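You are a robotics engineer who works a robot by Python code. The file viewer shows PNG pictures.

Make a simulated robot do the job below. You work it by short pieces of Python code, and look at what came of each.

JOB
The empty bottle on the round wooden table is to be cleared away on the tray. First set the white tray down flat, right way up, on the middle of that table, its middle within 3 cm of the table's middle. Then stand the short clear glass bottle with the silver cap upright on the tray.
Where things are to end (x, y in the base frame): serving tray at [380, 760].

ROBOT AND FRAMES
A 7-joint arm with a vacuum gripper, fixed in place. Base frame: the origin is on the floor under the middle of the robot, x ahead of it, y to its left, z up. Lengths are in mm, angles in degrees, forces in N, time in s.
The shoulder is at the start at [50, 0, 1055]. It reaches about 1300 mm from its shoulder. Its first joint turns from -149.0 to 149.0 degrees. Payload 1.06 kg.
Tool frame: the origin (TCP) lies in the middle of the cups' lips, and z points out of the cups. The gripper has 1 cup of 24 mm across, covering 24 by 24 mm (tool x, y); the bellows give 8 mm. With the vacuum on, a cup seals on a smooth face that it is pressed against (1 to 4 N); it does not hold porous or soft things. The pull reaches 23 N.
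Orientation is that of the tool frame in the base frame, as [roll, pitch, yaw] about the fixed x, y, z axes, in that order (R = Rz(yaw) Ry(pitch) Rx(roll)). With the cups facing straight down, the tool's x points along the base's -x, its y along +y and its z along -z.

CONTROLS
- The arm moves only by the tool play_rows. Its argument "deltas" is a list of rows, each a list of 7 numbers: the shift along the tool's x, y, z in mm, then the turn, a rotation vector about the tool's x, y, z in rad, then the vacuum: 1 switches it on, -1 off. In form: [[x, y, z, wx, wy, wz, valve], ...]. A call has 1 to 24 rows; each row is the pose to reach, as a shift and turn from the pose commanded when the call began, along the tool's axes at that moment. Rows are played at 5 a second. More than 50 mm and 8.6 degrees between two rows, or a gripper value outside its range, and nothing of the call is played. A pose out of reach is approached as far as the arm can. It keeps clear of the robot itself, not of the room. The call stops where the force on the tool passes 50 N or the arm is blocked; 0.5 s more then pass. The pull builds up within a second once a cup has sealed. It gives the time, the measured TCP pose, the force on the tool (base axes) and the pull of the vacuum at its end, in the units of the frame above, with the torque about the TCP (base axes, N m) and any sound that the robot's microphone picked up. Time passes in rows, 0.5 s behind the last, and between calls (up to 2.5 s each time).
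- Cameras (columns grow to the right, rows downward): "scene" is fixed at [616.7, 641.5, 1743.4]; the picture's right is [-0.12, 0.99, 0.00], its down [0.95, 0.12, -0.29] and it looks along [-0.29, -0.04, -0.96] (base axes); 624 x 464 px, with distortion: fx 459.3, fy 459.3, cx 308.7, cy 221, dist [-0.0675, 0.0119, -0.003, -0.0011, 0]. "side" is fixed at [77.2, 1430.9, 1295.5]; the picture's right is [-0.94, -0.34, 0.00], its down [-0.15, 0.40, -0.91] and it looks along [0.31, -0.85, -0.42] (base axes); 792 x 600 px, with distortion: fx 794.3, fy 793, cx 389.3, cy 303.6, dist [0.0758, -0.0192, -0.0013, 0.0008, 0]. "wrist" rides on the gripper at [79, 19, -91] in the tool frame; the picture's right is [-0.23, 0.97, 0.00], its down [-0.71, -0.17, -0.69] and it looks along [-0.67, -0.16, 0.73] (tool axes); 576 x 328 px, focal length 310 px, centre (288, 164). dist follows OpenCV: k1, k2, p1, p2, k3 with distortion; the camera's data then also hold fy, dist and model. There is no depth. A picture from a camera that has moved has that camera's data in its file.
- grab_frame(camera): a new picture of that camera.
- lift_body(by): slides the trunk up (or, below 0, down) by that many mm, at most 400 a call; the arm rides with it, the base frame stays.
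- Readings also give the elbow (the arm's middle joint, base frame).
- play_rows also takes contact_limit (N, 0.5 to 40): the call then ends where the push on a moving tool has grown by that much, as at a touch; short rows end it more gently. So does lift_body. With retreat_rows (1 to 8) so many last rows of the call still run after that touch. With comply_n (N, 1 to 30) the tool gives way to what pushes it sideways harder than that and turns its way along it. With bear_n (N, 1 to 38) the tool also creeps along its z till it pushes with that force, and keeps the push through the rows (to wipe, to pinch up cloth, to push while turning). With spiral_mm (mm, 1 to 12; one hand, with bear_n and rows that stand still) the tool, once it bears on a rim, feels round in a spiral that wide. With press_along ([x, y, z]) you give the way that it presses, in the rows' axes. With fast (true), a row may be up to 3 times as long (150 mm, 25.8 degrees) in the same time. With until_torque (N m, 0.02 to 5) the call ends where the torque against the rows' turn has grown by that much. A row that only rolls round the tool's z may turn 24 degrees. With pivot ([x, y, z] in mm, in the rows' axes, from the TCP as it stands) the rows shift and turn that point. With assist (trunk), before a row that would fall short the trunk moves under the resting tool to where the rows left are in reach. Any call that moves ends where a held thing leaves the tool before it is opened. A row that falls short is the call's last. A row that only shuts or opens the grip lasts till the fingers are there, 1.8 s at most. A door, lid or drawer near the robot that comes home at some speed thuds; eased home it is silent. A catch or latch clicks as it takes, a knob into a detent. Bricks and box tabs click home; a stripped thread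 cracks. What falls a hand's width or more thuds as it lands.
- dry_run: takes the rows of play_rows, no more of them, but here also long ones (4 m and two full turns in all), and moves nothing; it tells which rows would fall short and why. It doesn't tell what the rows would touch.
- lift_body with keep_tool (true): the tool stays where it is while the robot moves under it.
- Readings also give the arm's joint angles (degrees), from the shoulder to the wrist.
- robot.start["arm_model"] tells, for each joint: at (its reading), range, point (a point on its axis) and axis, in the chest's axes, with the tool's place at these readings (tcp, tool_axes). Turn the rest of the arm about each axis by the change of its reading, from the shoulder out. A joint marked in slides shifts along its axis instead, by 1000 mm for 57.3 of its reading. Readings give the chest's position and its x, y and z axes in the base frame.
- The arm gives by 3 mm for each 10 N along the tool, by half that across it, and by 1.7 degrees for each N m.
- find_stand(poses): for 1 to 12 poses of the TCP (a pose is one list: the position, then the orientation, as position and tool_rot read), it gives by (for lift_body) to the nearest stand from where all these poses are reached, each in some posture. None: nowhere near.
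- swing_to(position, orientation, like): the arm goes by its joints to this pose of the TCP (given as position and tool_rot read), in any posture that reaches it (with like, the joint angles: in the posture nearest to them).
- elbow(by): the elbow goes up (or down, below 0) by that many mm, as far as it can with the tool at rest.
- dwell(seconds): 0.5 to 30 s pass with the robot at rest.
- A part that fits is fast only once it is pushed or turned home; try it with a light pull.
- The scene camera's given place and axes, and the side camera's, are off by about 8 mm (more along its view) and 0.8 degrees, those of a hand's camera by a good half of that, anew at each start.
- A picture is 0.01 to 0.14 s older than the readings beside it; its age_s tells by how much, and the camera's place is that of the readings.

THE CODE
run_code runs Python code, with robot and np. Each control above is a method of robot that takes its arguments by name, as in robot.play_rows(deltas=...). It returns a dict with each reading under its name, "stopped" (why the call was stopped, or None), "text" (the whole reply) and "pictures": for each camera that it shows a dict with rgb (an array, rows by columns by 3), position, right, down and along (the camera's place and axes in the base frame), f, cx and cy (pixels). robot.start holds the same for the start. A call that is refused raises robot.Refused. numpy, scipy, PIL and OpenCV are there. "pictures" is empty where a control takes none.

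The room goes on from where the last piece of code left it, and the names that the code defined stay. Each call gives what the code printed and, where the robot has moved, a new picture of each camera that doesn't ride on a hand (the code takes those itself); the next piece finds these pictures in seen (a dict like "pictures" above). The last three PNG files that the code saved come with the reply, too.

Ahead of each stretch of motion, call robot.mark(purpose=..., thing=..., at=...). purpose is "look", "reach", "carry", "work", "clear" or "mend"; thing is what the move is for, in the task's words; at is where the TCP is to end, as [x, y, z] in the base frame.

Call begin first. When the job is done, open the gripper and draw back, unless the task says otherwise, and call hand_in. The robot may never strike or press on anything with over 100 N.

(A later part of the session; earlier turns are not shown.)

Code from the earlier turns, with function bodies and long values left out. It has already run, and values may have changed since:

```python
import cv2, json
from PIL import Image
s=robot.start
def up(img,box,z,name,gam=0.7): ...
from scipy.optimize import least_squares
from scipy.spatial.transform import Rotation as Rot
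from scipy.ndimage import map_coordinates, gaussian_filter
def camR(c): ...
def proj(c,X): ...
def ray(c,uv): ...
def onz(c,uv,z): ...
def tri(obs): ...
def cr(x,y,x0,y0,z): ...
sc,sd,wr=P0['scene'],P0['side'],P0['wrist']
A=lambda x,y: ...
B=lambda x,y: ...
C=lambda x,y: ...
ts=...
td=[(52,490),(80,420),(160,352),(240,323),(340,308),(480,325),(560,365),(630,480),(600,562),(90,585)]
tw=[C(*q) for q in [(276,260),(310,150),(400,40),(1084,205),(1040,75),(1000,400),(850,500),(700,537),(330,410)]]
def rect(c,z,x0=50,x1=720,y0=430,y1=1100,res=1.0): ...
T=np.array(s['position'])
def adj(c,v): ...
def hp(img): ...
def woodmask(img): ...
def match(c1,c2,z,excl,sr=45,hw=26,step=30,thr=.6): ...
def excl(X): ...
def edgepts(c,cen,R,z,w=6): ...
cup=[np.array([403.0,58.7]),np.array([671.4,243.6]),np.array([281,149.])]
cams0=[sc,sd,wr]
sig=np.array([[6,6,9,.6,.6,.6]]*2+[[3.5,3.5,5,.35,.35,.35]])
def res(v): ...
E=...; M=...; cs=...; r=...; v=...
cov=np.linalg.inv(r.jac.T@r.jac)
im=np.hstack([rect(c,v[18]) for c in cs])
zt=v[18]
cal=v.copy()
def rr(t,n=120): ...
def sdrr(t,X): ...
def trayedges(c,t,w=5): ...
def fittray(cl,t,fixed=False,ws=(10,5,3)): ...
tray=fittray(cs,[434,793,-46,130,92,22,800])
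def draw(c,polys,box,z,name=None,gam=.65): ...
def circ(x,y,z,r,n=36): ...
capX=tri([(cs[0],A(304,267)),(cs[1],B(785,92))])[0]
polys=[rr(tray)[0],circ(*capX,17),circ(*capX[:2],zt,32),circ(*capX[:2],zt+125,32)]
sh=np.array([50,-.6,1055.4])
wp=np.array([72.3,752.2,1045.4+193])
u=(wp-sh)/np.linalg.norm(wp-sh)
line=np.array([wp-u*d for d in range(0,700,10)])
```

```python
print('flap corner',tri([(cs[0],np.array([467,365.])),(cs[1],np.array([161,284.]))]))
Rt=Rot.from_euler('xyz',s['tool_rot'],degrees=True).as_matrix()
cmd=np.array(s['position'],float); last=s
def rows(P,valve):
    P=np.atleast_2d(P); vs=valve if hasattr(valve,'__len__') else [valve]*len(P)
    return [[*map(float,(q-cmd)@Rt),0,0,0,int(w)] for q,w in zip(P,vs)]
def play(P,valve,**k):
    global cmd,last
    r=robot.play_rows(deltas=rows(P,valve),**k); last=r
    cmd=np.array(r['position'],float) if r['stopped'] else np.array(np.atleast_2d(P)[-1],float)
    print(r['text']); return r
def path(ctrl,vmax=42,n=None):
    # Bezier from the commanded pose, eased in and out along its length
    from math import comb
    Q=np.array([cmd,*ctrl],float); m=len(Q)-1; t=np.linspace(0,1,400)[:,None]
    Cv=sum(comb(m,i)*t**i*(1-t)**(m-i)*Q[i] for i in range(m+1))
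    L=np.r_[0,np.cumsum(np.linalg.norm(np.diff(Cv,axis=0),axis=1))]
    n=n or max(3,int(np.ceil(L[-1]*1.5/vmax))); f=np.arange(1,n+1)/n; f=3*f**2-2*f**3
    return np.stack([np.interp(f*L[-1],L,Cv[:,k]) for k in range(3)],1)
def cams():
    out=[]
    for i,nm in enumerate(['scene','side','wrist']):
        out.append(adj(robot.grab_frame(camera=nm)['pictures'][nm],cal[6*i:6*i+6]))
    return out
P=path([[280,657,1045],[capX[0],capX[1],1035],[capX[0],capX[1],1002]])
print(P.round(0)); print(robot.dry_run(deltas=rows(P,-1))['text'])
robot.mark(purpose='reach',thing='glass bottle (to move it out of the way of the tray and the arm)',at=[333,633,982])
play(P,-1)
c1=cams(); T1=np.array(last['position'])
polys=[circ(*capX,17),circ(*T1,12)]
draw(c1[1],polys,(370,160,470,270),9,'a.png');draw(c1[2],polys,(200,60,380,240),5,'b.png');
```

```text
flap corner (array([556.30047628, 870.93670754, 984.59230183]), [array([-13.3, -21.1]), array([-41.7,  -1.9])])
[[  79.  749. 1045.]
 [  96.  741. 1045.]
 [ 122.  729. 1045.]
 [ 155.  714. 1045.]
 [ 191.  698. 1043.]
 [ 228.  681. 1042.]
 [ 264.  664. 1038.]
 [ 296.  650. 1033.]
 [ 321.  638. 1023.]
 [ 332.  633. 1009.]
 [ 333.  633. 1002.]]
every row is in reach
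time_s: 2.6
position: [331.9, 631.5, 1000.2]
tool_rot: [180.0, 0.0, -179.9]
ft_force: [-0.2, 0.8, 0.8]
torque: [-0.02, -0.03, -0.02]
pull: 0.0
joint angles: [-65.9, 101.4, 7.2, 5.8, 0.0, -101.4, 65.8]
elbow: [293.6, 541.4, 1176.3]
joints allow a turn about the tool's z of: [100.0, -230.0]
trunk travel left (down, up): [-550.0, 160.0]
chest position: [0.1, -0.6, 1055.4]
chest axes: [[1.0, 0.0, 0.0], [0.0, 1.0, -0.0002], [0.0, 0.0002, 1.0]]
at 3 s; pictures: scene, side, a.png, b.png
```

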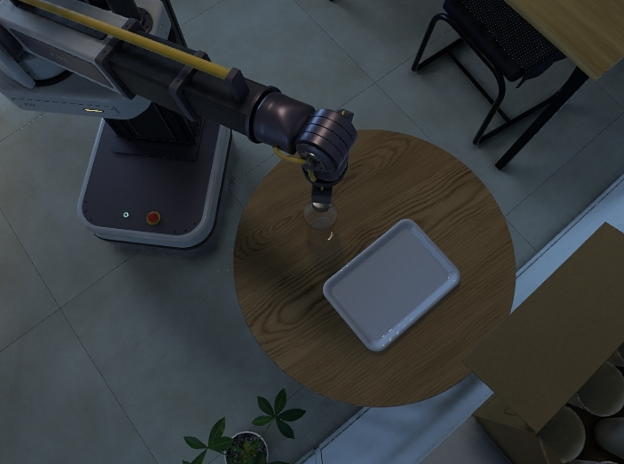

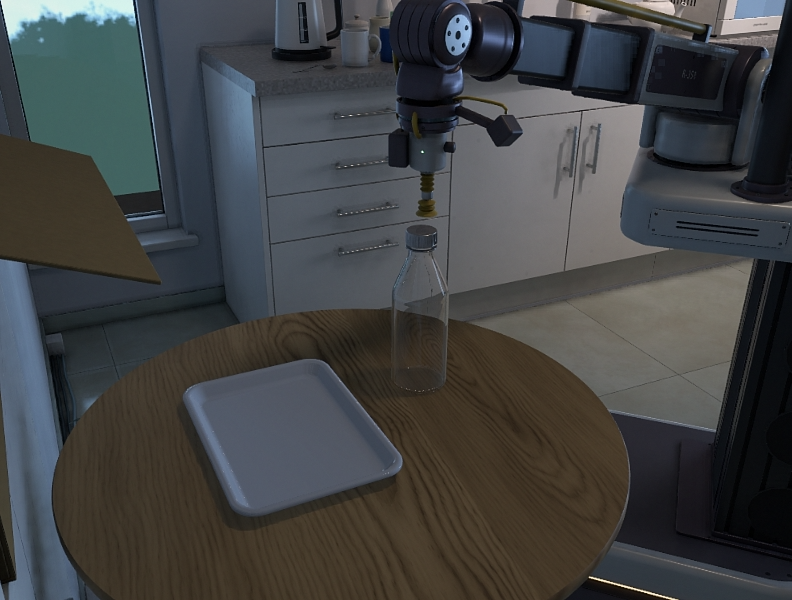

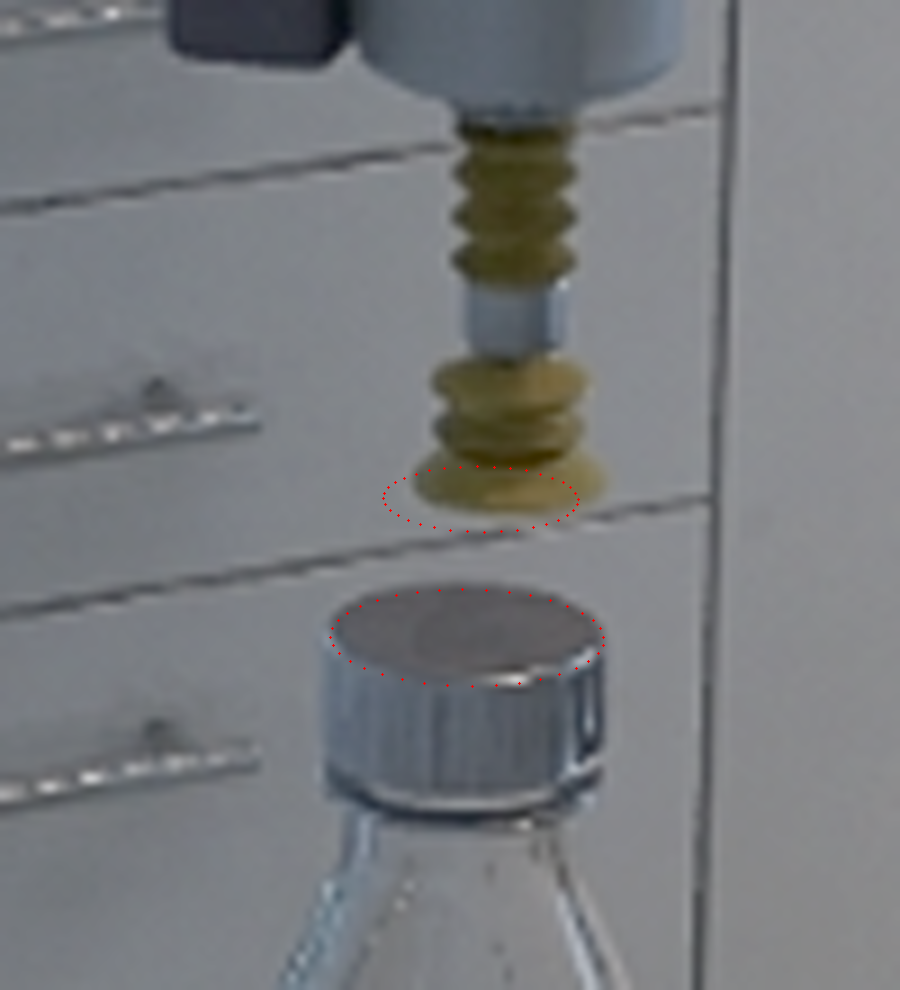

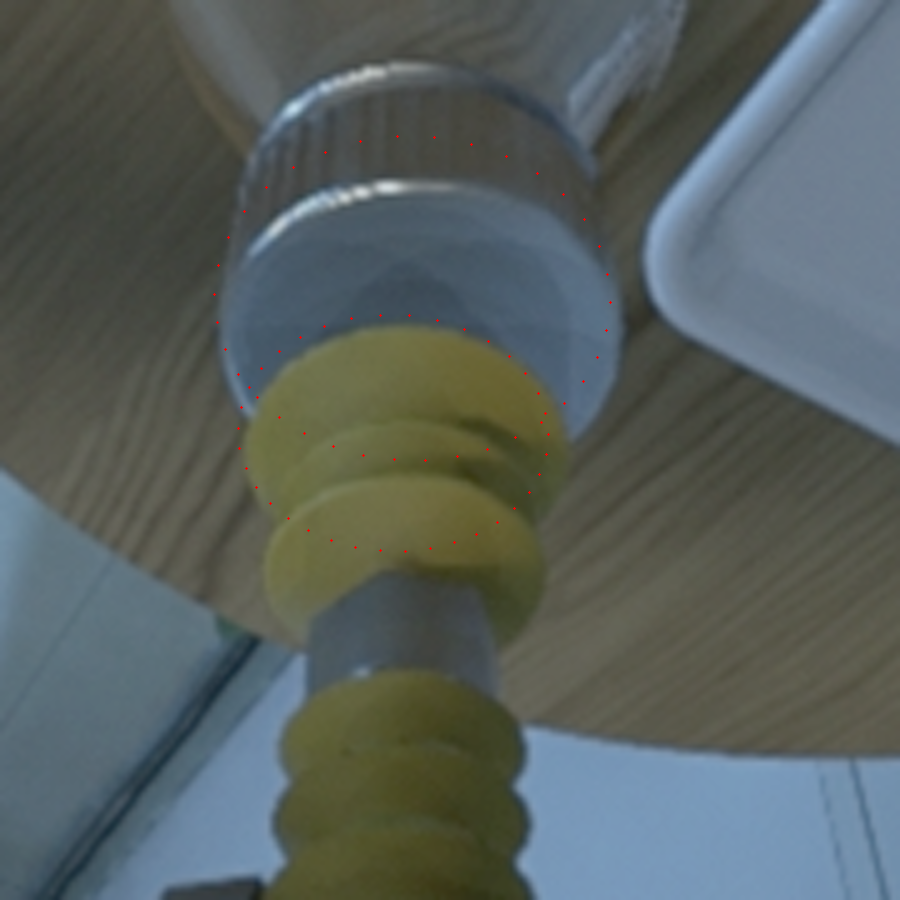

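```python
for a,b in [((467,365.),(92,155.)),((537,432.),(161,284.))]:
    print('flap',tri([(cs[0],np.array(a)),(cs[1],np.array(b))]))
raw1=robot.grab_frame(camera='wrist')['pictures']['wrist']
W2=lambda x,y:cr(x,y,200,60,5); S2=lambda x,y:cr(x,y,370,160,9)
cupE=np.array([W2(*q) for q in [(245,445),(258,400),(300,355),(350,332),(405,324),(470,337),(530,375),(562,420),(571,465),(562,500),(252,480)]])
capE=np.array([W2(*q) for q in [(224,320),(250,256),(300,211),(380,187),(450,190),(520,213),(585,262),(620,330),(608,395),(580,432),(232,385)]])
def ex2(X): return excl(X) or (abs(X[1]-630)<90 and X[0]>250)
M2=match(cs[0],c1[2],zt,ex2,sr=10,hw=20,step=20); print(len(M2))
def res2(v):
    cs_=[adj(c,v[6*i:6*i+6]) for i,c in enumerate(cams0)]; w2=adj(raw1,v[12:18]); z=v[18]; cp=v[22:25]; rc=v[25]; rcup=v[26]
    r=[res(v[:22])]
    r.append((proj(cs_[1],T1)[0]-S2(511,482))/.5)
    r.append((proj(cs_[1],cp)[0]-S2(466,634))/.3); r.append((proj(cs_[0],cp)[0]-A(304,267))/.3)
    X=onz(w2,cupE,T1[2]); r.append((np.linalg.norm(X-T1,axis=1)-rcup)/.3); r.append([(rcup-12)/.3])
    X=onz(w2,capE,cp[2]); r.append((np.linalg.norm(X-cp,axis=1)-rc)/.4); r.append([(rc-17)/.5])
    r.append(((onz(cs_[0],[q[0] for q in M2],z)-onz(w2,[q[1] for q in M2],z))[:,:2]/2).ravel())
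    return np.concatenate(r)
r=least_squares(res2,np.r_[cal,capX,17,12],loss='soft_l1',f_scale=1.5); v2=r.x
print(v2[:18].reshape(3,6).round(2),v2[18:].round(1)); print(np.sqrt(np.diag(np.linalg.inv(r.jac.T@r.jac)))[18:].round(1))
n0=len(res(v2[:22])); print(r.fun[n0:n0+30].round(1))
```

```text
flap (array([ 586.12991263,  851.96544254, 1099.65083768]), [array([-2.7, -3.6]), array([-6.7, -0.6])])
flap (array([ 587.85885412,  925.43586124, 1024.13045098]), [array([-40.5, -64.3]), array([-118.9,  -24.2])])
43
[[ 5.47  0.51 -2.58 -0.44  0.24 -0.35]
 [-2.15 -0.97 -8.87  0.82  0.19  0.18]
 [ 1.29 -1.24  2.7   0.55 -0.39  0.18]] [780.4 381.1 756.4 305.2 337.1 631.  980.6  17.4  12.5]
[0.6 0.6 0.6 0.4 0.5 0.3 0.6 0.2 0.1]
[-0.9  1.8 -0.3 -0.7 -0.2  0.3 -0.  -0.2  0.1  0.4  0.6 -0.2 -1.  -0.5
  0.9  1.9 -0.2  1.7  0.1  0.6  0.9  0.  -0.8 -1.2 -0.5  1.1  0.8 -0.1
 -0.3  0.8]
at 3 s; pictures: none, as the robot has not moved
```

```python
cal=v2[:22].copy(); zt=cal[18]; capX=v2[22:25].copy()
cs=[adj(c,cal[6*i:6*i+6]) for i,c in enumerate(cams0)]
tray=fittray(cs,tray)
off=cmd-np.array(last['position'])
g=capX[:2]+off[:2]
robot.mark(purpose='reach',thing='glass bottle (to move it out of the way of the tray and the arm)',at=[337,631,980])
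play([[g[0]-1,g[1],997],[*g,992],[*g,987],[*g,983],[*g,980],[*g,977],[*g,974]],[-1,-1,1,1,1,1,1],contact_limit=3)
c2=cams()
draw(c2[1],[],(370,160,470,270),9,'a.png');draw(c2[2],[],(200,60,380,240),5,'b.png');
```

```text
[72, 72, 46] [436.5 794.3 -44.1 128.6  90.4  28.6 796.3] 0.55
time_s: 4.4
position: [339.6, 632.6, 981.8]
tool_rot: [180.0, 0.0, -180.0]
ft_force: [1.2, 0.9, 0.2]
torque: [0.0, -0.02, 0.0]
pull: 22.9
joint angles: [-65.4, 99.8, 7.1, 5.7, 0.0, -99.8, 65.4]
elbow: [297.9, 544.9, 1159.5]
joints allow a turn about the tool's z of: [100.0, -230.0]
trunk travel left (down, up): [-550.0, 160.0]
chest position: [0.1, -0.7, 1055.4]
chest axes: [[1.0, 0.0, 0.0], [0.0, 1.0, -0.0001], [0.0, 0.0001, 1.0]]
stopped in row 6: the force on the tool changed by as much as was asked; the commanded pose now lies on the row's line, as far along as the tool got
at 4 s; pictures: scene, side, a.png, b.png
```

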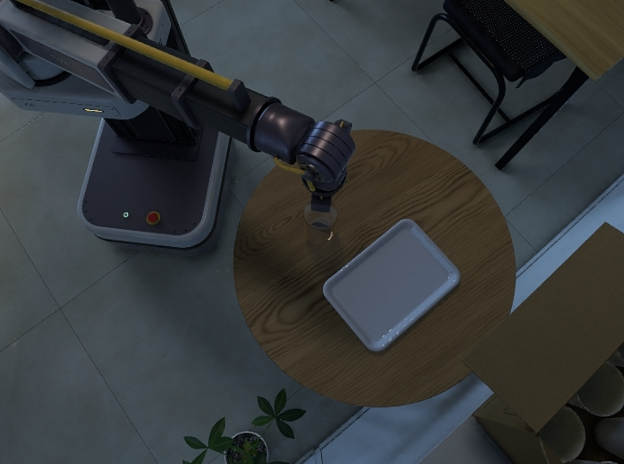

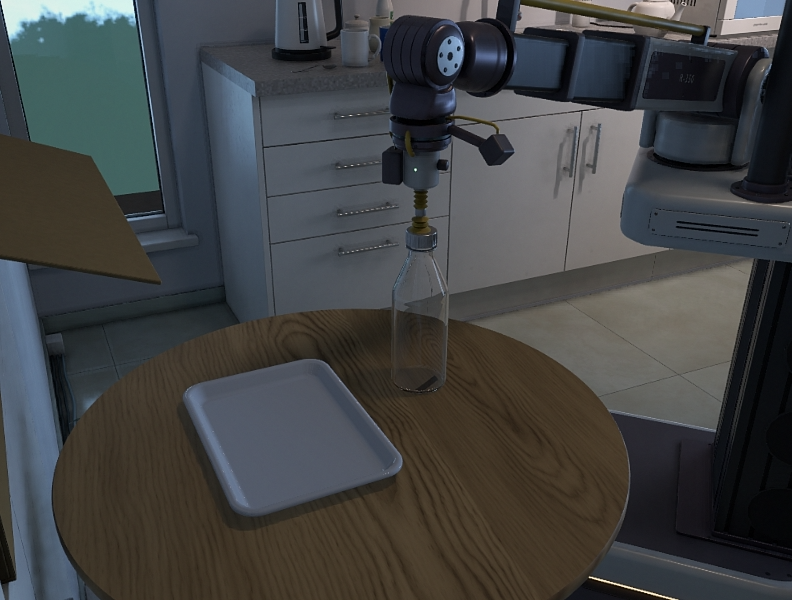

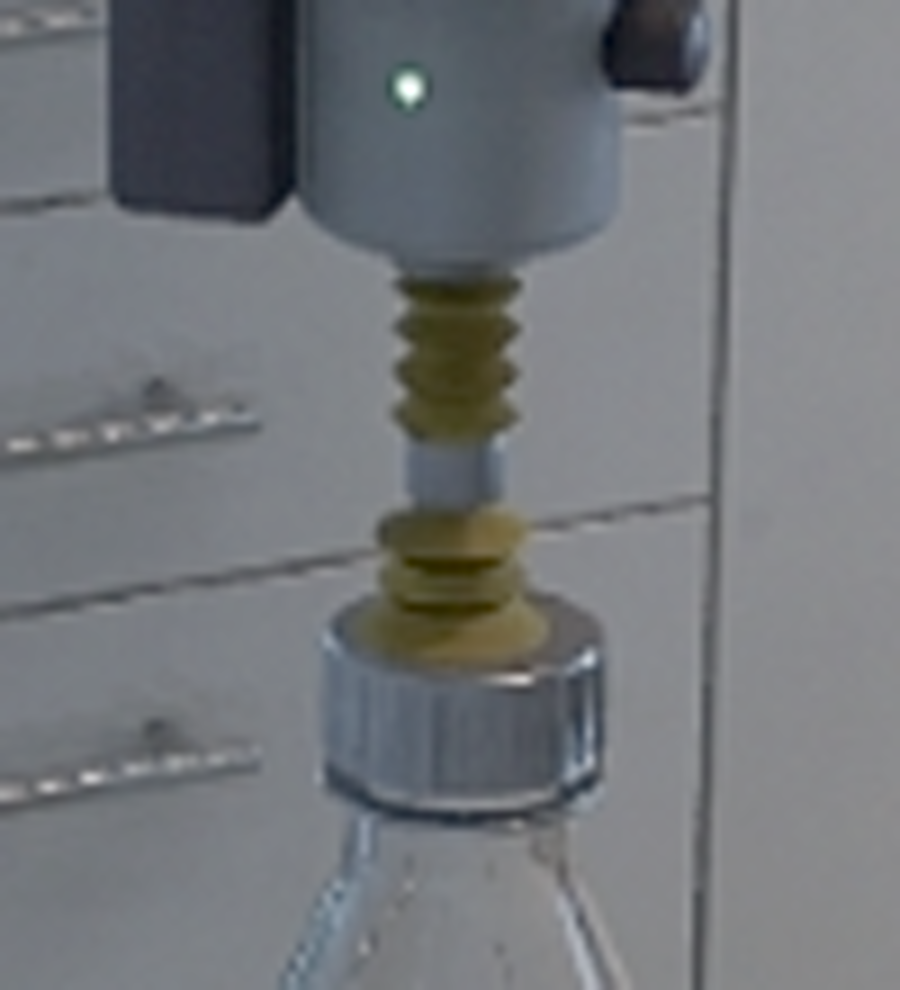

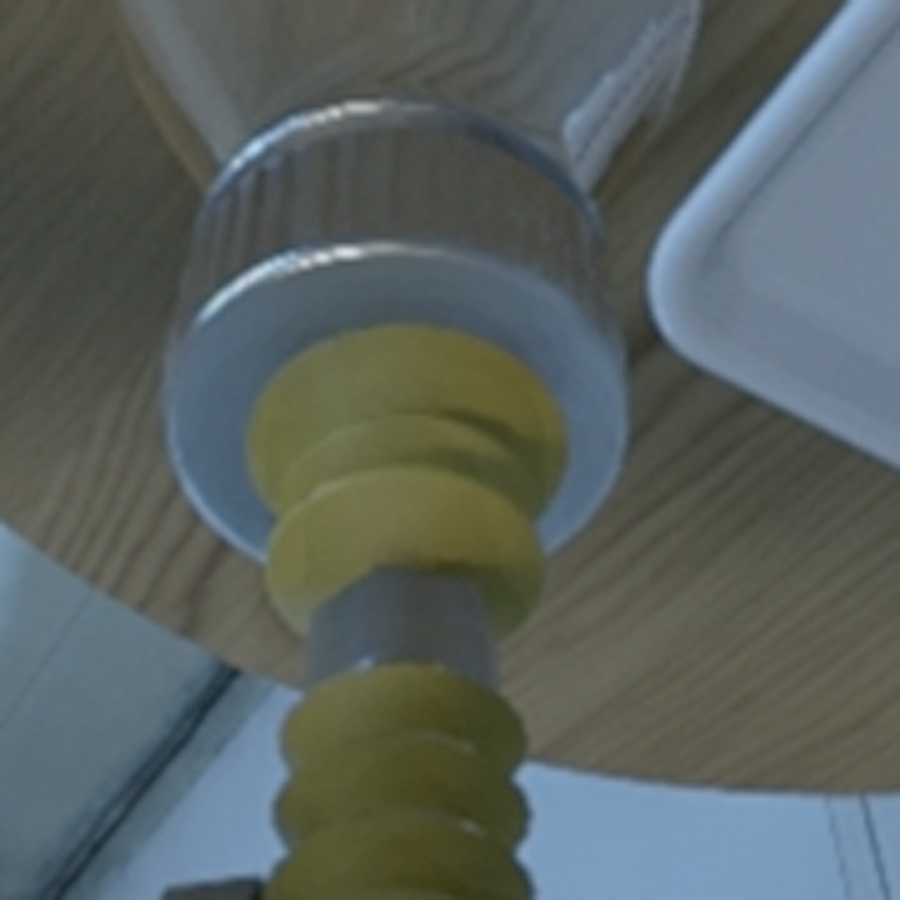

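```python
cmd=np.array([g[0],g[1],last['position'][2]]); zg=cmd[2]
park=np.array([232,665.])
robot.mark(purpose='carry',thing='glass bottle (aside, out of the way of the tray and the arm)',at=[232,665,982])
P=path([[cmd[0],cmd[1],zg+35],[*park,zg+35],[*park,zg+7]],n=9); print(P.round(0))
r=play(P,1)
if not r['stopped'] and r['pull']>15:
    play([[*park,zg+4],[*park,zg+1.5],[*park,zg-1],[*park,zg-3.5]],1,contact_limit=2.5)
```

```text
[[ 338.  632.  986.]
 [ 331.  634.  996.]
 [ 316.  639. 1004.]
 [ 297.  645. 1008.]
 [ 276.  651. 1009.]
 [ 257.  657. 1007.]
 [ 241.  662. 1001.]
 [ 233.  665.  993.]
 [ 232.  665.  989.]]
time_s: 6.6
position: [232.8, 665.1, 989.4]
tool_rot: [180.0, 0.1, -180.0]
ft_force: [1.5, 0.2, -2.3]
torque: [0.03, -0.04, -0.01]
pull: 22.9
joint angles: [-74.7, 100.5, 7.0, 5.7, -0.1, -100.5, 74.6]
elbow: [204.2, 567.6, 1164.5]
joints allow a turn about the tool's z of: [90.0, -240.0]
trunk travel left (down, up): [-550.0, 160.0]
chest position: [0.2, -0.6, 1055.4]
chest axes: [[1.0, 0.0, -0.0001], [0.0, 1.0, -0.0002], [0.0001, 0.0002, 1.0]]
time_s: 8.1
position: [232.3, 665.1, 982.0]
tool_rot: [180.0, 0.1, -180.0]
ft_force: [1.7, -0.2, -1.9]
torque: [0.02, -0.08, -0.04]
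pull: 23.0
joint angles: [-74.6, 99.9, 7.0, 5.6, -0.1, -99.9, 74.6]
elbow: [206.1, 568.6, 1160.2]
joints allow a turn about the tool's z of: [90.0, -240.0]
trunk travel left (down, up): [-550.0, 160.0]
chest position: [0.1, -0.5, 1055.4]
chest axes: [[1.0, 0.0, 0.0], [0.0, 1.0, -0.0003], [0.0, 0.0003, 1.0]]
stopped in row 4: the force on the tool changed by as much as was asked; the commanded pose now lies on the row's line, as far along as the tool got
at 8 s; pictures: scene, side
```

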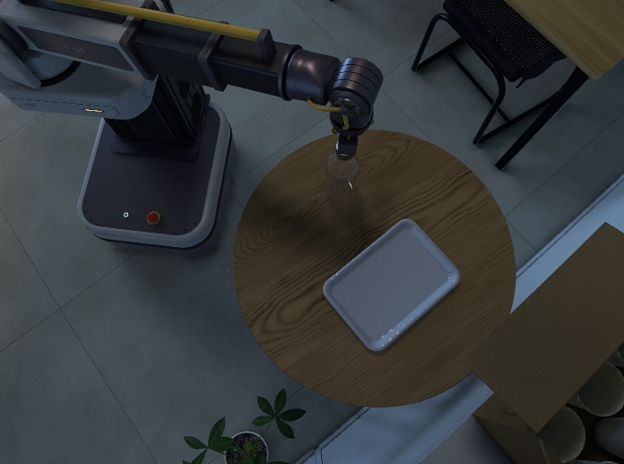

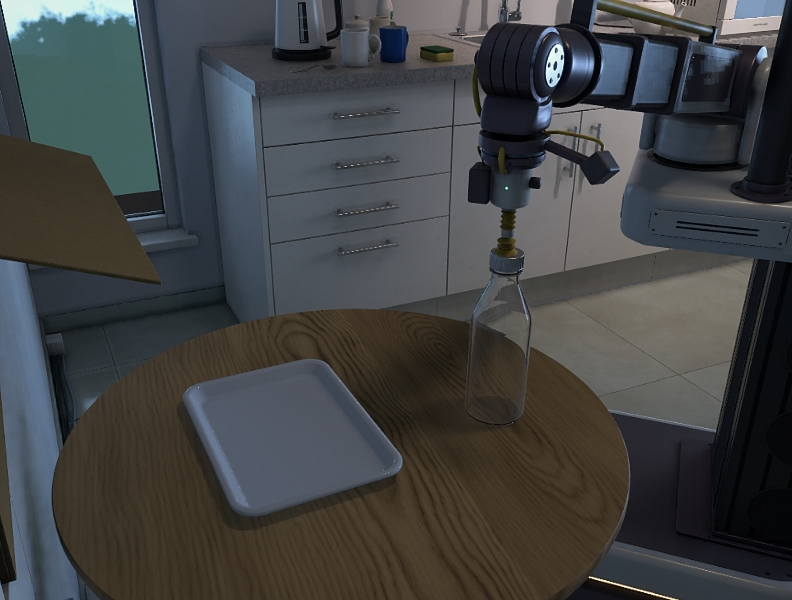

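```python
cmd=np.array([*park,last['position'][2]])
robot.mark(purpose='clear',thing='glass bottle',at=[232,665,995])
z0=cmd[2]
r=play([[*park,z0-.7],[*park,z0-.7],[*park,z0+2],[*park,z0+12]],-1)
if r['pull']<1 and not r['stopped']:
    robot.mark(purpose='reach',thing='white tray',at=[436,794,785])
    P=path([[250,676,1040],[tray[0],tray[1],1010],[tray[0],tray[1],900],[tray[0],tray[1],800]]); print(P.round(0))
    play(P,-1)
    c3=cams()
    draw(c3[1],[circ(*last['position'],12),rr(tray)[0]],(160,200,560,540),2.5,'a.png');draw(c3[2],[rr(tray)[0]],(0,0,576,328),2,'b.png');
```

```text
time_s: 9.6
position: [233.4, 664.4, 994.0]
tool_rot: [180.0, 0.1, -180.0]
ft_force: [-0.4, -0.7, -0.1]
torque: [-0.02, 0.02, -0.01]
pull: 0.1
joint angles: [-74.6, 100.9, 7.0, 5.7, -0.1, -100.9, 74.6]
elbow: [207.5, 568.2, 1170.2]
joints allow a turn about the tool's z of: [90.0, -240.0]
trunk travel left (down, up): [-550.0, 160.0]
chest position: [0.1, -0.6, 1055.4]
chest axes: [[1.0, 0.0, 0.0], [0.0, 1.0, -0.0002], [0.0, 0.0002, 1.0]]
[[ 235.  667.  999.]
 [ 246.  674. 1007.]
 [ 266.  686. 1012.]
 [ 292.  702. 1012.]
 [ 321.  721. 1006.]
 [ 352.  741.  993.]
 [ 382.  760.  972.]
 [ 407.  775.  943.]
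 [ 423.  786.  910.]
 [ 432.  792.  876.]
 [ 436.  794.  845.]
 [ 436.  794.  821.]
 [ 436.  794.  806.]
 [ 436.  794.  800.]]
time_s: 12.7
position: [437.0, 794.1, 799.3]
tool_rot: [180.0, 0.1, -180.0]
ft_force: [-0.3, 0.2, 0.7]
torque: [0.02, -0.01, 0.0]
pull: 0.0
joint angles: [-64.0, 86.0, 12.2, 11.0, -0.1, -85.9, 64.0]
elbow: [394.7, 703.7, 998.8]
joints allow a turn about the tool's z of: [100.0, -230.0]
trunk travel left (down, up): [-550.0, 160.0]
chest position: [0.1, -0.6, 1055.4]
chest axes: [[1.0, 0.0, 0.0], [0.0, 1.0, -0.0002], [0.0, 0.0002, 1.0]]
at 13 s; pictures: scene, side, a.png, b.png
```

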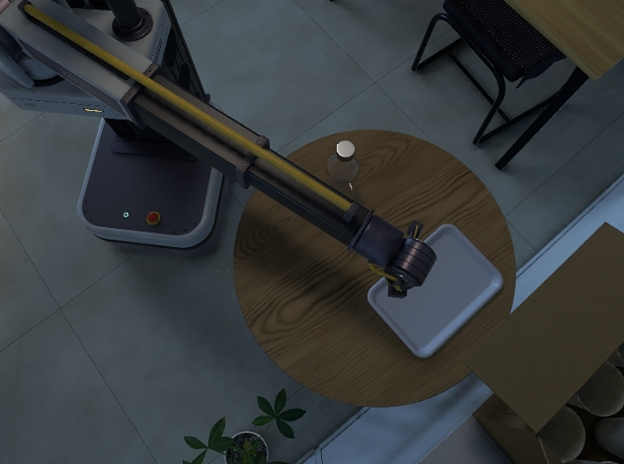

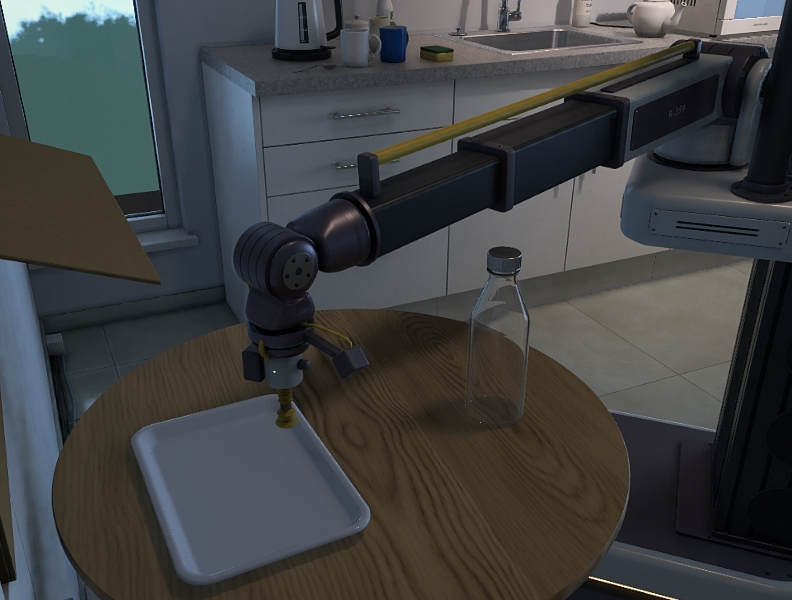

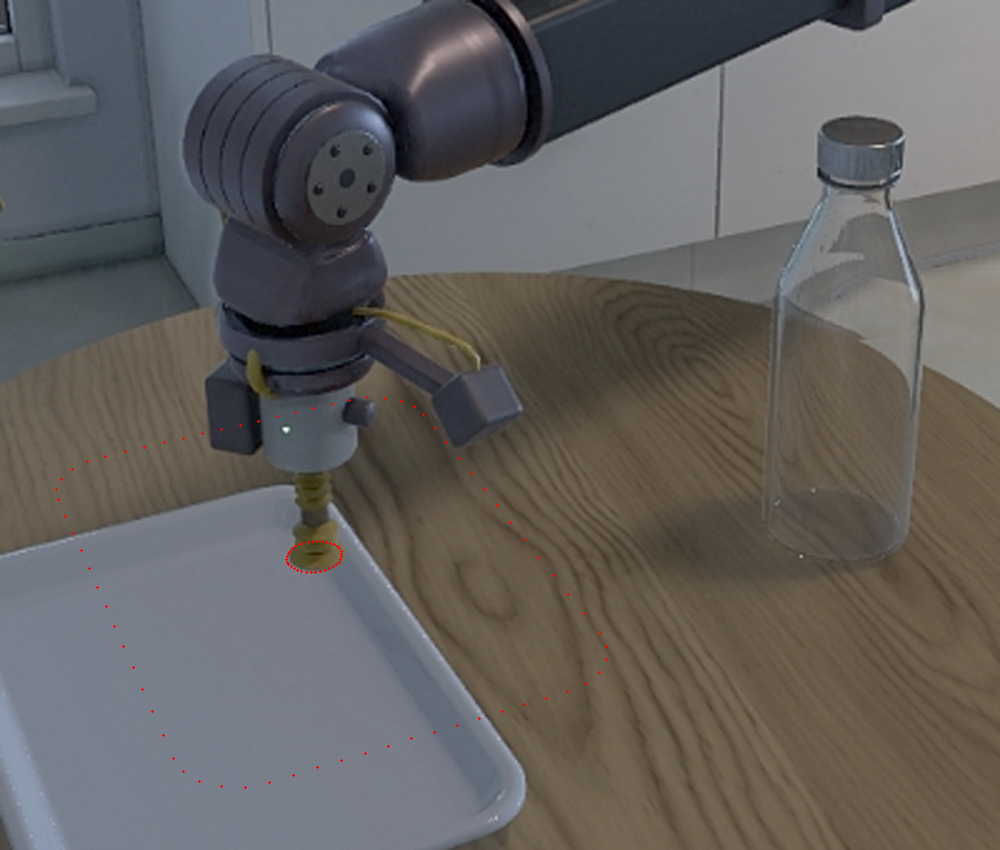

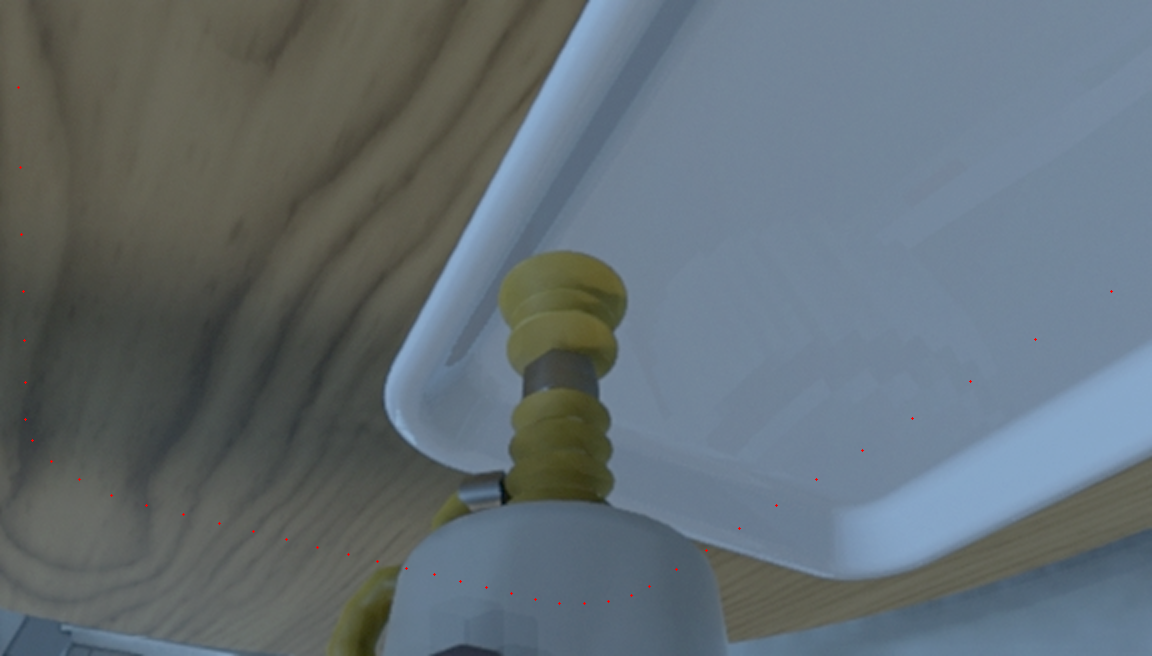

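```python
cor=onz(c3[0],[(447,226),(502,280),(423,356),(369,296)],796); print(cor.round(0),cor.mean(0))
t0=tray.copy(); t0[:2]=cor.mean(0)[:2]
tr2=fittray(c3[:2],t0,fixed=True)
tr2f=fittray(c3,tr2,ws=(6,4,3))
c4=cams(); fittray(c4[:2],tr2,fixed=True,ws=(4,3))
draw(c4[0],[rr(tr2)[0]],(320,120,560,420),3,'a.png');draw(c4[1],[rr(tr2)[0]],(100,300,460,600),3,'b.png');
print('flap',onz(c4[0],[(467,365),(607,223),(537,432)],1100).round(0))
for uv in [(0,135),(40,143),(92,155),(161,284),(60,270),(0,259)]: print(uv,onz(c4[1],uv,1100).round(0))
```

```text
[[ 300.  906.  796.]
 [ 406. 1027.  796.]
 [ 579.  868.  796.]
 [ 471.  750.  796.]] [438.88194788 887.47789223 796.        ]
[65, 70] [437.8 885.4 -42.9 128.6  90.4  28.6 796.3] 0.81
[65, 69, 13] [437.4 885.7 -43.  128.3  90.3  28.1 797.1] 0.6
[65, 69] [437.8 885.4 -42.9 128.6  90.4  28.6 796.3] 0.66
flap [[ 597.  858. 1100.]
 [ 369. 1067. 1100.]
 [ 674.  955. 1100.]]
(0, 135) [[ 710.  832. 1100.]]
(40, 143) [[ 654.  842. 1100.]]
(92, 155) [[ 582.  857. 1100.]]
(161, 284) [[ 357. 1076. 1100.]]
(60, 270) [[ 427. 1081. 1100.]]
(0, 259) [[ 474. 1080. 1100.]]
at 13 s; pictures: a.png, b.png
```

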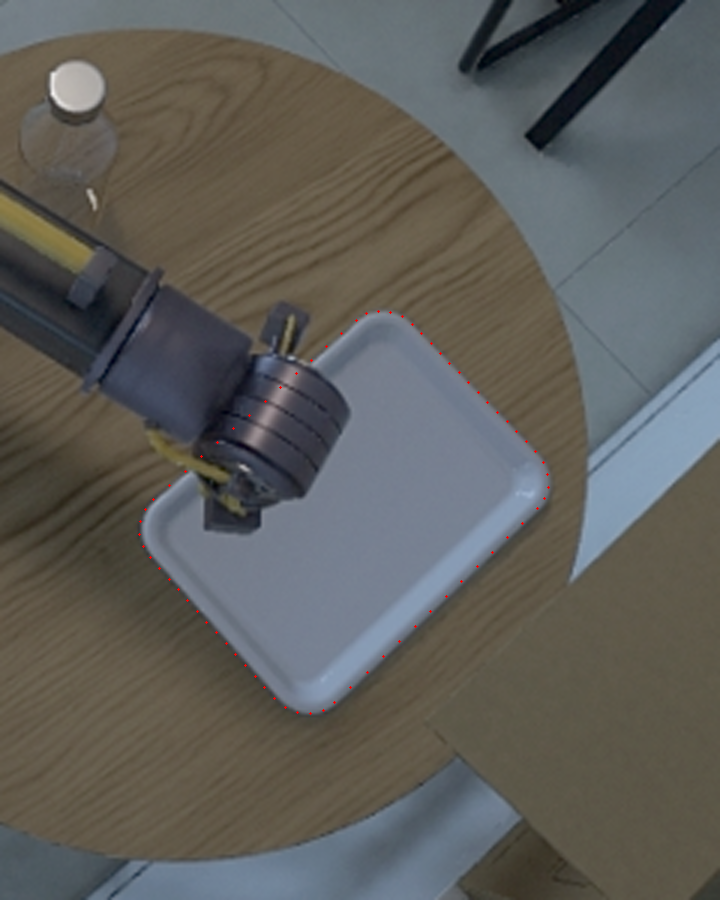

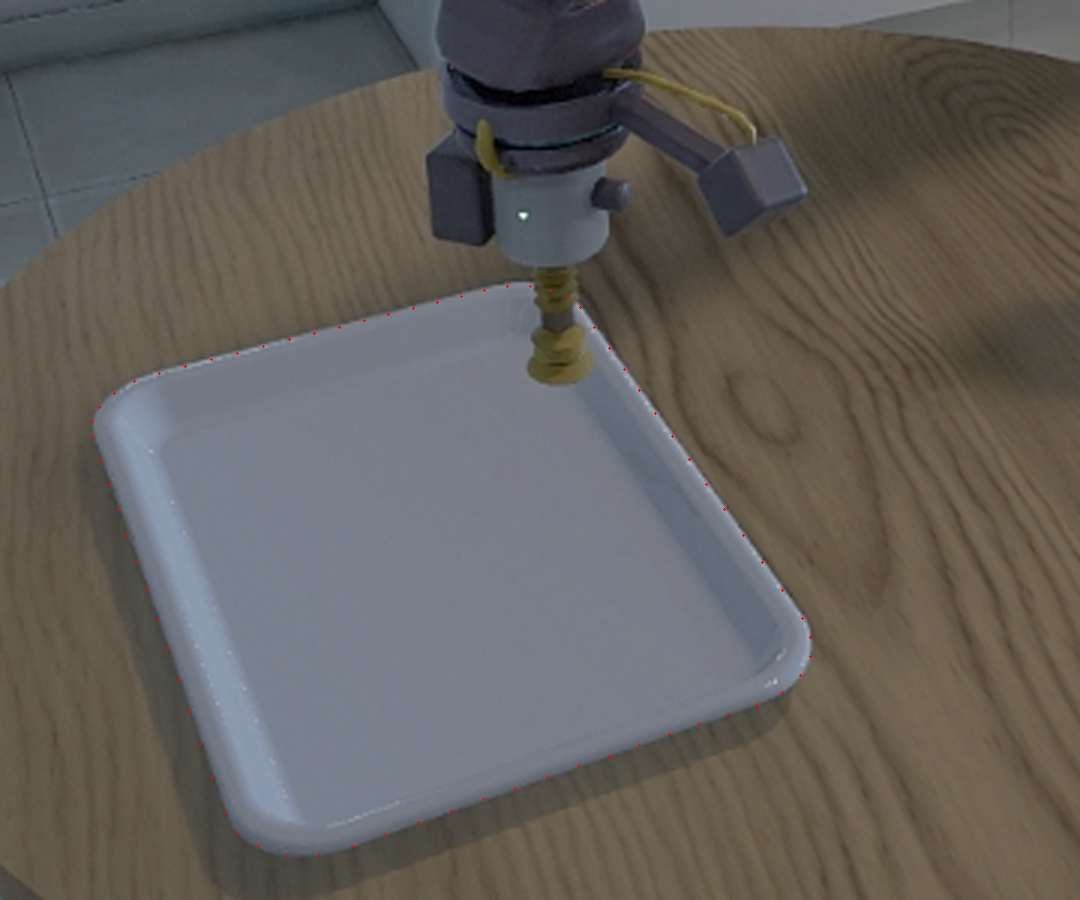

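```python
g=np.array([437.5,885.5])
robot.mark(purpose='reach',thing='white tray',at=[438,885,784])
P=path([[437,830,806],[*g,808],[*g,795]],n=6); print(P.round(0))
play(P,-1)
c5=cams(); t5=fittray(c5[:2],tr2,fixed=True)
if np.linalg.norm(t5[:2]-g)<6:
    play([[*g,z] for z in (791,787,784,781,778,775)],1,contact_limit=3)
```

```text
[[437. 801. 801.]
 [437. 819. 803.]
 [437. 842. 805.]
 [437. 864. 804.]
 [437. 881. 800.]
 [438. 886. 795.]]
time_s: 14.4
position: [438.7, 885.8, 795.4]
tool_rot: [180.0, 0.1, -180.0]
ft_force: [0.6, 0.6, 0.0]
torque: [-0.02, 0.04, -0.04]
pull: 0.0
joint angles: [-66.4, 86.1, 14.6, 13.4, -0.1, -86.0, 66.4]
elbow: [395.8, 793.5, 995.1]
joints allow a turn about the tool's z of: [100.0, -230.0]
trunk travel left (down, up): [-550.0, 160.0]
chest position: [0.1, -0.6, 1055.4]
chest axes: [[1.0, 0.0, 0.0], [0.0, 1.0, -0.0002], [0.0, 0.0002, 1.0]]
[62, 54] [437.5 887.8 -42.9 128.6  90.4  28.6 796.3] 0.47
time_s: 16.1
position: [438.2, 883.2, 782.9]
tool_rot: [180.0, 0.1, -180.0]
ft_force: [-0.8, 0.0, 0.3]
torque: [0.02, 0.04, 0.05]
pull: 23.2
joint angles: [-66.3, 85.3, 14.6, 13.4, -0.1, -85.3, 66.3]
elbow: [396.1, 793.1, 982.3]
joints allow a turn about the tool's z of: [100.0, -230.0]
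trunk travel left (down, up): [-550.0, 160.0]
chest position: [0.1, -0.7, 1055.4]
chest axes: [[1.0, 0.0, 0.0], [0.0, 1.0, -0.0001], [0.0, 0.0001, 1.0]]
stopped in row 6: the force on the tool changed by as much as was asked; the commanded pose now lies on the row's line, as far along as the tool got
at 16 s; pictures: scene, side
```

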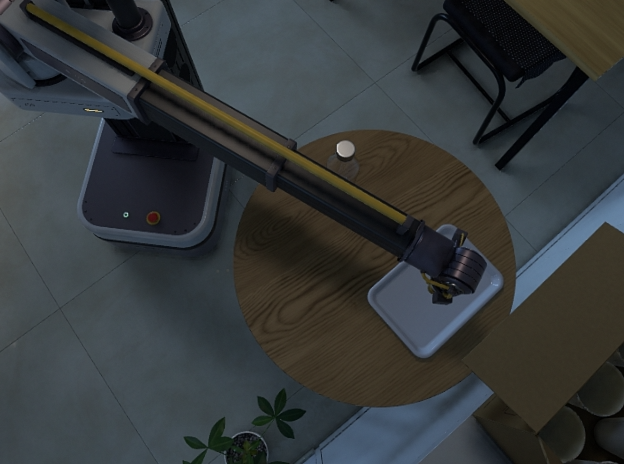

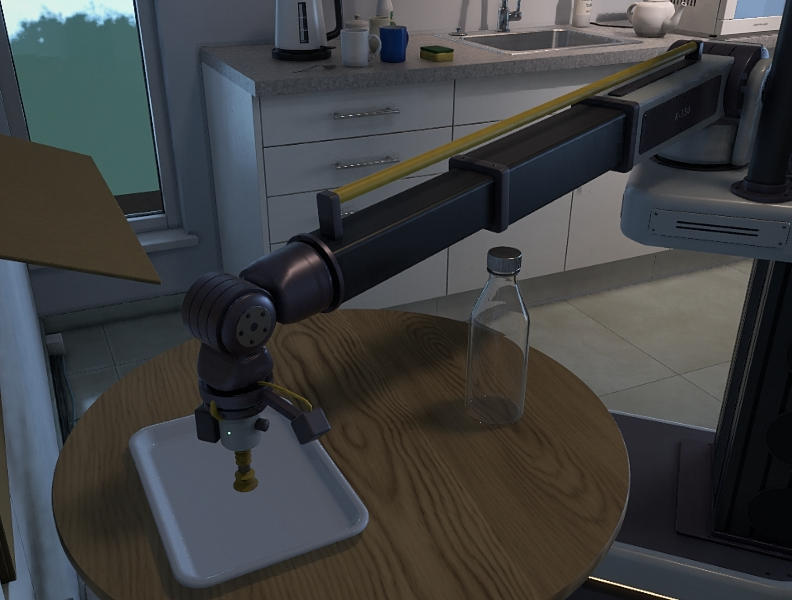

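```python
c6=cams(); t6=fittray(c6[:2],t5,fixed=True)
cmd=np.array([*g,last['position'][2]]); zf=cmd[2]
dst=np.array([380.5,758.5])+(g-t6[:2]); print(dst)
robot.mark(purpose='carry',thing='white tray',at=[380,757,783])
P=path([[*g,zf+35],[*dst,zf+35],[*dst,zf+8]],n=11); print(P.round(0))
r=play(P,1)
if not r['stopped'] and r['pull']>15:
    play([[*dst,zf+d] for d in (5,2,-.5,-3,-5)],1,contact_limit=4)
    c7=cams(); t0=t6.copy(); t0[:2]=[380.5,758.5]; t7=fittray(c7[:2],t0,fixed=True)
    draw(c7[1],[rr(t7)[0]],(200,300,520,540),3,'a.png');
```

```text
[64, 55] [438.1 887.6 -42.9 128.6  90.4  28.6 796.3] 0.49
[379.93307009 756.4065832 ]
[[437. 885. 787.]
 [435. 880. 795.]
 [430. 868. 802.]
 [422. 851. 807.]
 [414. 832. 809.]
 [405. 813. 810.]
 [397. 794. 809.]
 [389. 777. 806.]
 [383. 764. 801.]
 [380. 757. 794.]
 [380. 756. 791.]]
time_s: 18.5
position: [382.0, 754.3, 790.6]
tool_rot: [-179.9, 0.1, -180.0]
ft_force: [-0.1, 0.2, -0.6]
torque: [0.02, -0.03, -0.03]
pull: 22.8
joint angles: [-66.4, 85.1, 10.5, 9.4, -0.1, -85.1, 66.3]
elbow: [343.5, 664.3, 991.9]
joints allow a turn about the tool's z of: [100.0, -230.0]
trunk travel left (down, up): [-550.0, 160.0]
chest position: [0.1, -0.6, 1055.4]
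chest axes: [[1.0, 0.0, 0.0], [0.0, 1.0, -0.0002], [0.0, 0.0002, 1.0]]
time_s: 20.1
position: [381.0, 755.4, 783.2]
tool_rot: [180.0, 0.1, -180.0]
ft_force: [-1.1, 0.3, -0.4]
torque: [0.02, 0.04, 0.01]
pull: 23.0
joint angles: [-66.4, 84.6, 10.6, 9.5, -0.1, -84.5, 66.4]
elbow: [340.6, 666.7, 984.3]
joints allow a turn about the tool's z of: [100.0, -230.0]
trunk travel left (down, up): [-550.0, 160.0]
chest position: [0.1, -0.7, 1055.4]
chest axes: [[1.0, 0.0, 0.0], [0.0, 1.0, -0.0001], [0.0, 0.0001, 1.0]]
stopped in row 5: the force on the tool changed by as much as was asked; the commanded pose now lies on the row's line, as far along as the tool got
[66, 63] [381.4 759.7 -42.9 128.6  90.4  28.6 796.3] 0.58
at 20 s; pictures: scene, side, a.png
```

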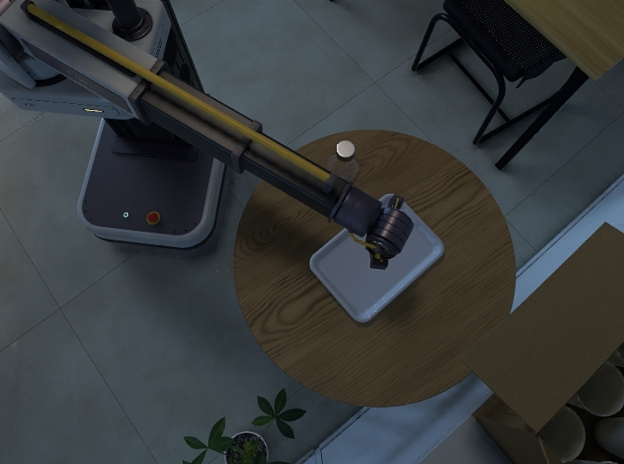

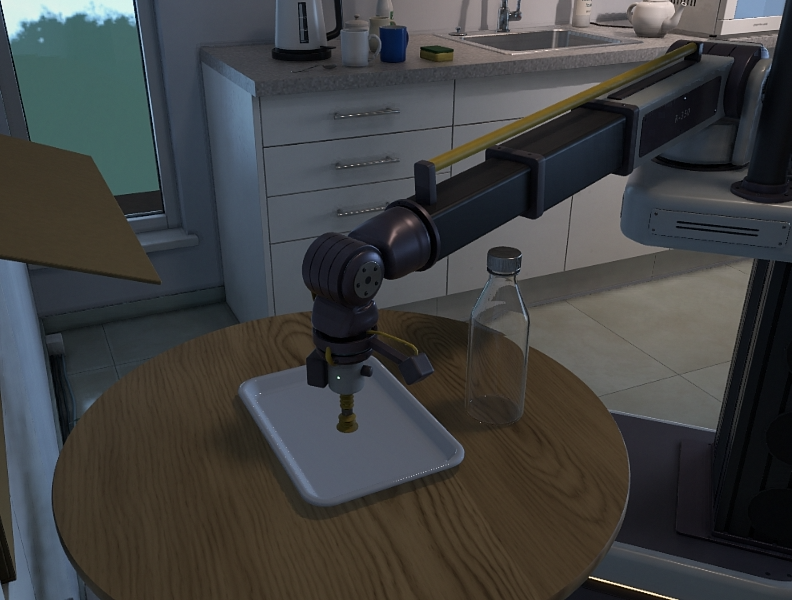

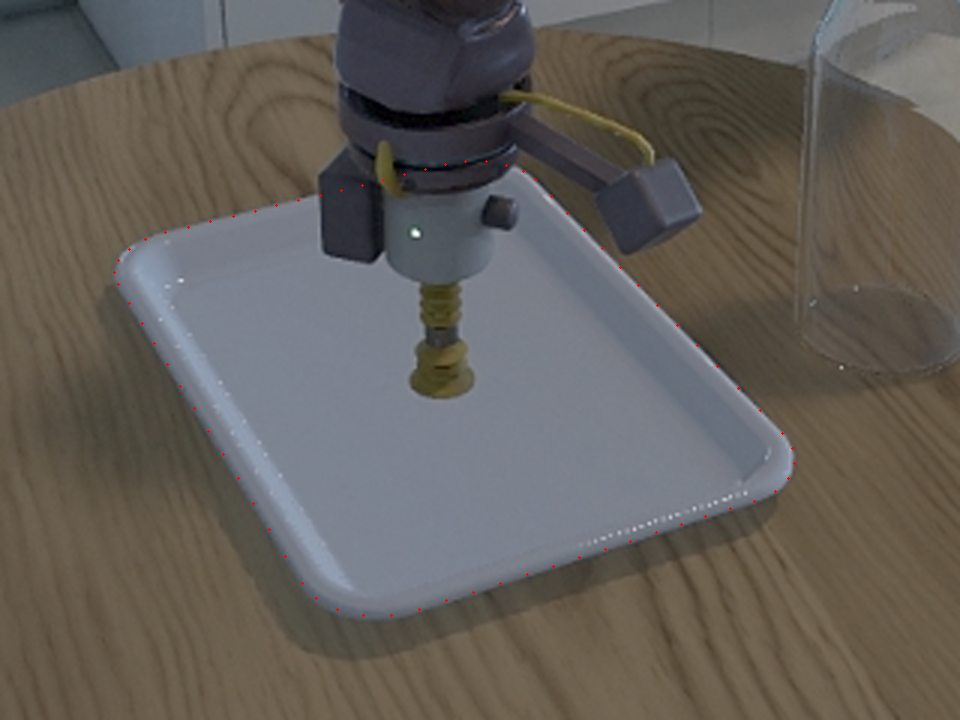

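```python
def capfit(c,guess):
    # centre of the bright cap top in the scene picture
    u=proj(c,guess)[0]; x0,y0=int(u[0])-16,int(u[1])-16
    g_=c['rgb'][y0:y0+33,x0:x0+33].astype(float).mean(2); m=g_>(g_.max()+np.median(g_))/2
    yy,xx=np.nonzero(m); return np.array([x0+xx.mean(),y0+yy.mean()])
u0=capfit(cs[0],capX); u1=capfit(c7[0],[231,664,981])
print(u0,u1,onz(cs[0],u0,981),onz(c7[0],u1,981))
cp2=onz(c7[0],u1,981)[0]
draw(c7[1],[circ(*cp2,17.4)],(470,220,540,290),10,'a.png');draw(c7[0],[circ(*cp2,17.4)],(320,125,370,175),12,'b.png');
```

```text
[320.6848249  198.61089494] [344.67942584 148.50717703] [[337.12073848 630.54744094 981.        ]] [[234.75208789 663.52701946 981.        ]]
at 20 s; pictures: a.png, b.png
```

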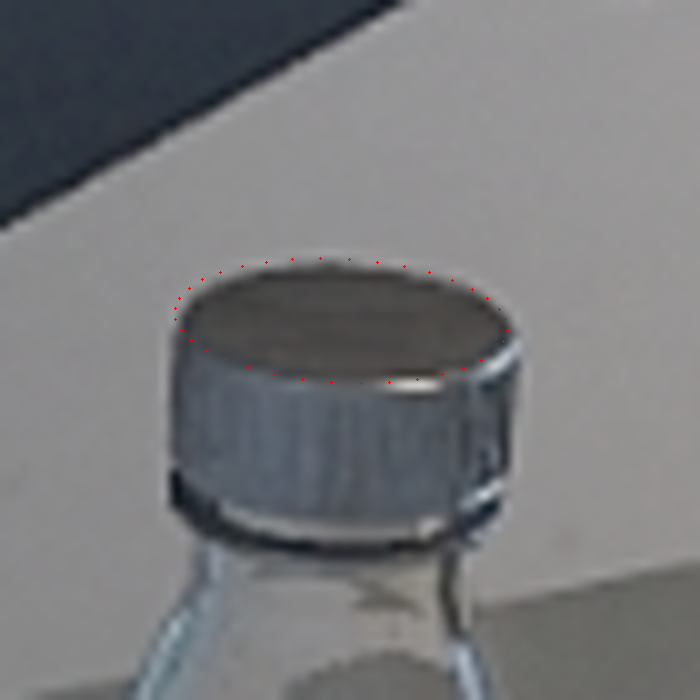

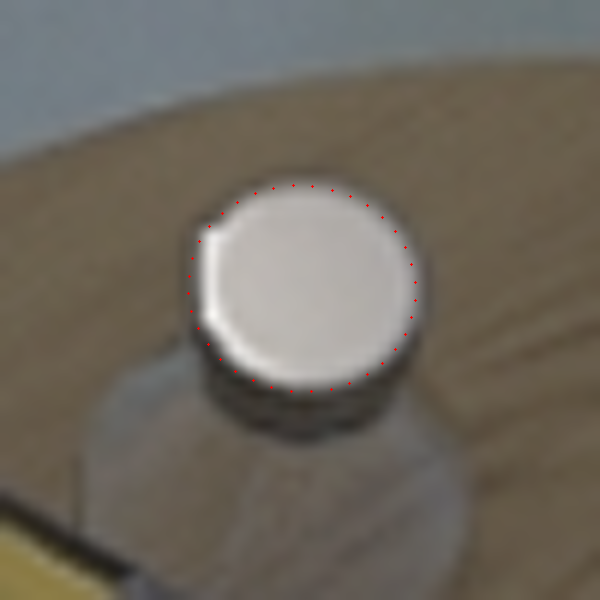

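```python
cmd=np.array([*dst,last['position'][2]]); z0=cmd[2]
b=np.array([234.4,664.0])
robot.mark(purpose='clear',thing='white tray',at=[380,756,797])
r=play([[*dst,z0-.3],[*dst,z0-.3],[*dst,z0+3],[*dst,z0+14]],-1)
P=path([[*dst,950],[370,750,1050],[*b,1055],[*b,996]])
def clr(X):
    dz=max(X[2]-982,0); rad=18 if X[2]>955 else 34
    return np.hypot(max(np.hypot(*(X[:2]-b))-rad,0),dz)
print(P.round(0)); print([round(clr(q)) for q in P],[round(clr(q+[-79,19,91])) for q in P])
if r['pull']<1 and not r['stopped'] and min(clr(q+[-79,19,91]) for q in P)>60:
    robot.mark(purpose='reach',thing='glass bottle',at=[234,664,982])
    play(P,-1)
    c8=cams(); T8=np.array(last['position']); t8=fittray(c8[:2],t7,fixed=True)
    polys=[circ(*b,980.6,17.4),circ(*T8,12.5)]
    draw(c8[1],polys,(460,200,550,290),9,'a.png');draw(c8[2],polys,(200,60,380,240),5,'b.png');
```

```text
time_s: 22.0
position: [380.9, 756.0, 797.7]
tool_rot: [180.0, 0.1, -180.0]
ft_force: [0.6, 1.1, -0.2]
torque: [0.03, 0.03, 0.01]
pull: 0.0
joint angles: [-66.4, 85.5, 10.5, 9.4, -0.1, -85.5, 66.3]
elbow: [341.5, 664.7, 1002.0]
joints allow a turn about the tool's z of: [100.0, -230.0]
trunk travel left (down, up): [-550.0, 160.0]
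chest position: [0.1, -0.6, 1055.4]
chest axes: [[1.0, 0.0, 0.0], [0.0, 1.0, -0.0002], [0.0, 0.0002, 1.0]]
[[ 380.  756.  803.]
 [ 380.  756.  820.]
 [ 379.  756.  846.]
 [ 377.  755.  879.]
 [ 373.  752.  916.]
 [ 363.  746.  955.]
 [ 345.  734.  990.]
 [ 319.  718. 1016.]
 [ 289.  699. 1029.]
 [ 262.  681. 1028.]
 [ 242.  669. 1016.]
 [ 235.  664. 1002.]
 [ 234.  664.  996.]]
[138, 138, 138, 135, 130, 118, 113, 89, 66, 48, 34, 20, 14] [96, 96, 95, 109, 107, 114, 126, 137, 144, 144, 138, 128, 123]
time_s: 25.0
position: [237.1, 663.7, 997.0]
tool_rot: [180.0, 0.1, -180.0]
ft_force: [0.4, 0.2, -0.1]
torque: [-0.01, -0.02, -0.02]
pull: 0.0
joint angles: [-74.4, 101.0, 6.9, 5.9, -0.1, -101.0, 74.3]
elbow: [207.4, 567.8, 1169.7]
joints allow a turn about the tool's z of: [90.0, -240.0]
trunk travel left (down, up): [-550.0, 160.0]
chest position: [0.1, -0.6, 1055.4]
chest axes: [[1.0, 0.0, 0.0], [0.0, 1.0, -0.0001], [0.0, 0.0001, 1.0]]
[72, 71] [381.7 758.4 -42.9 128.6  90.4  28.6 796.3] 0.57
at 25 s; pictures: scene, side, a.png, b.png
```

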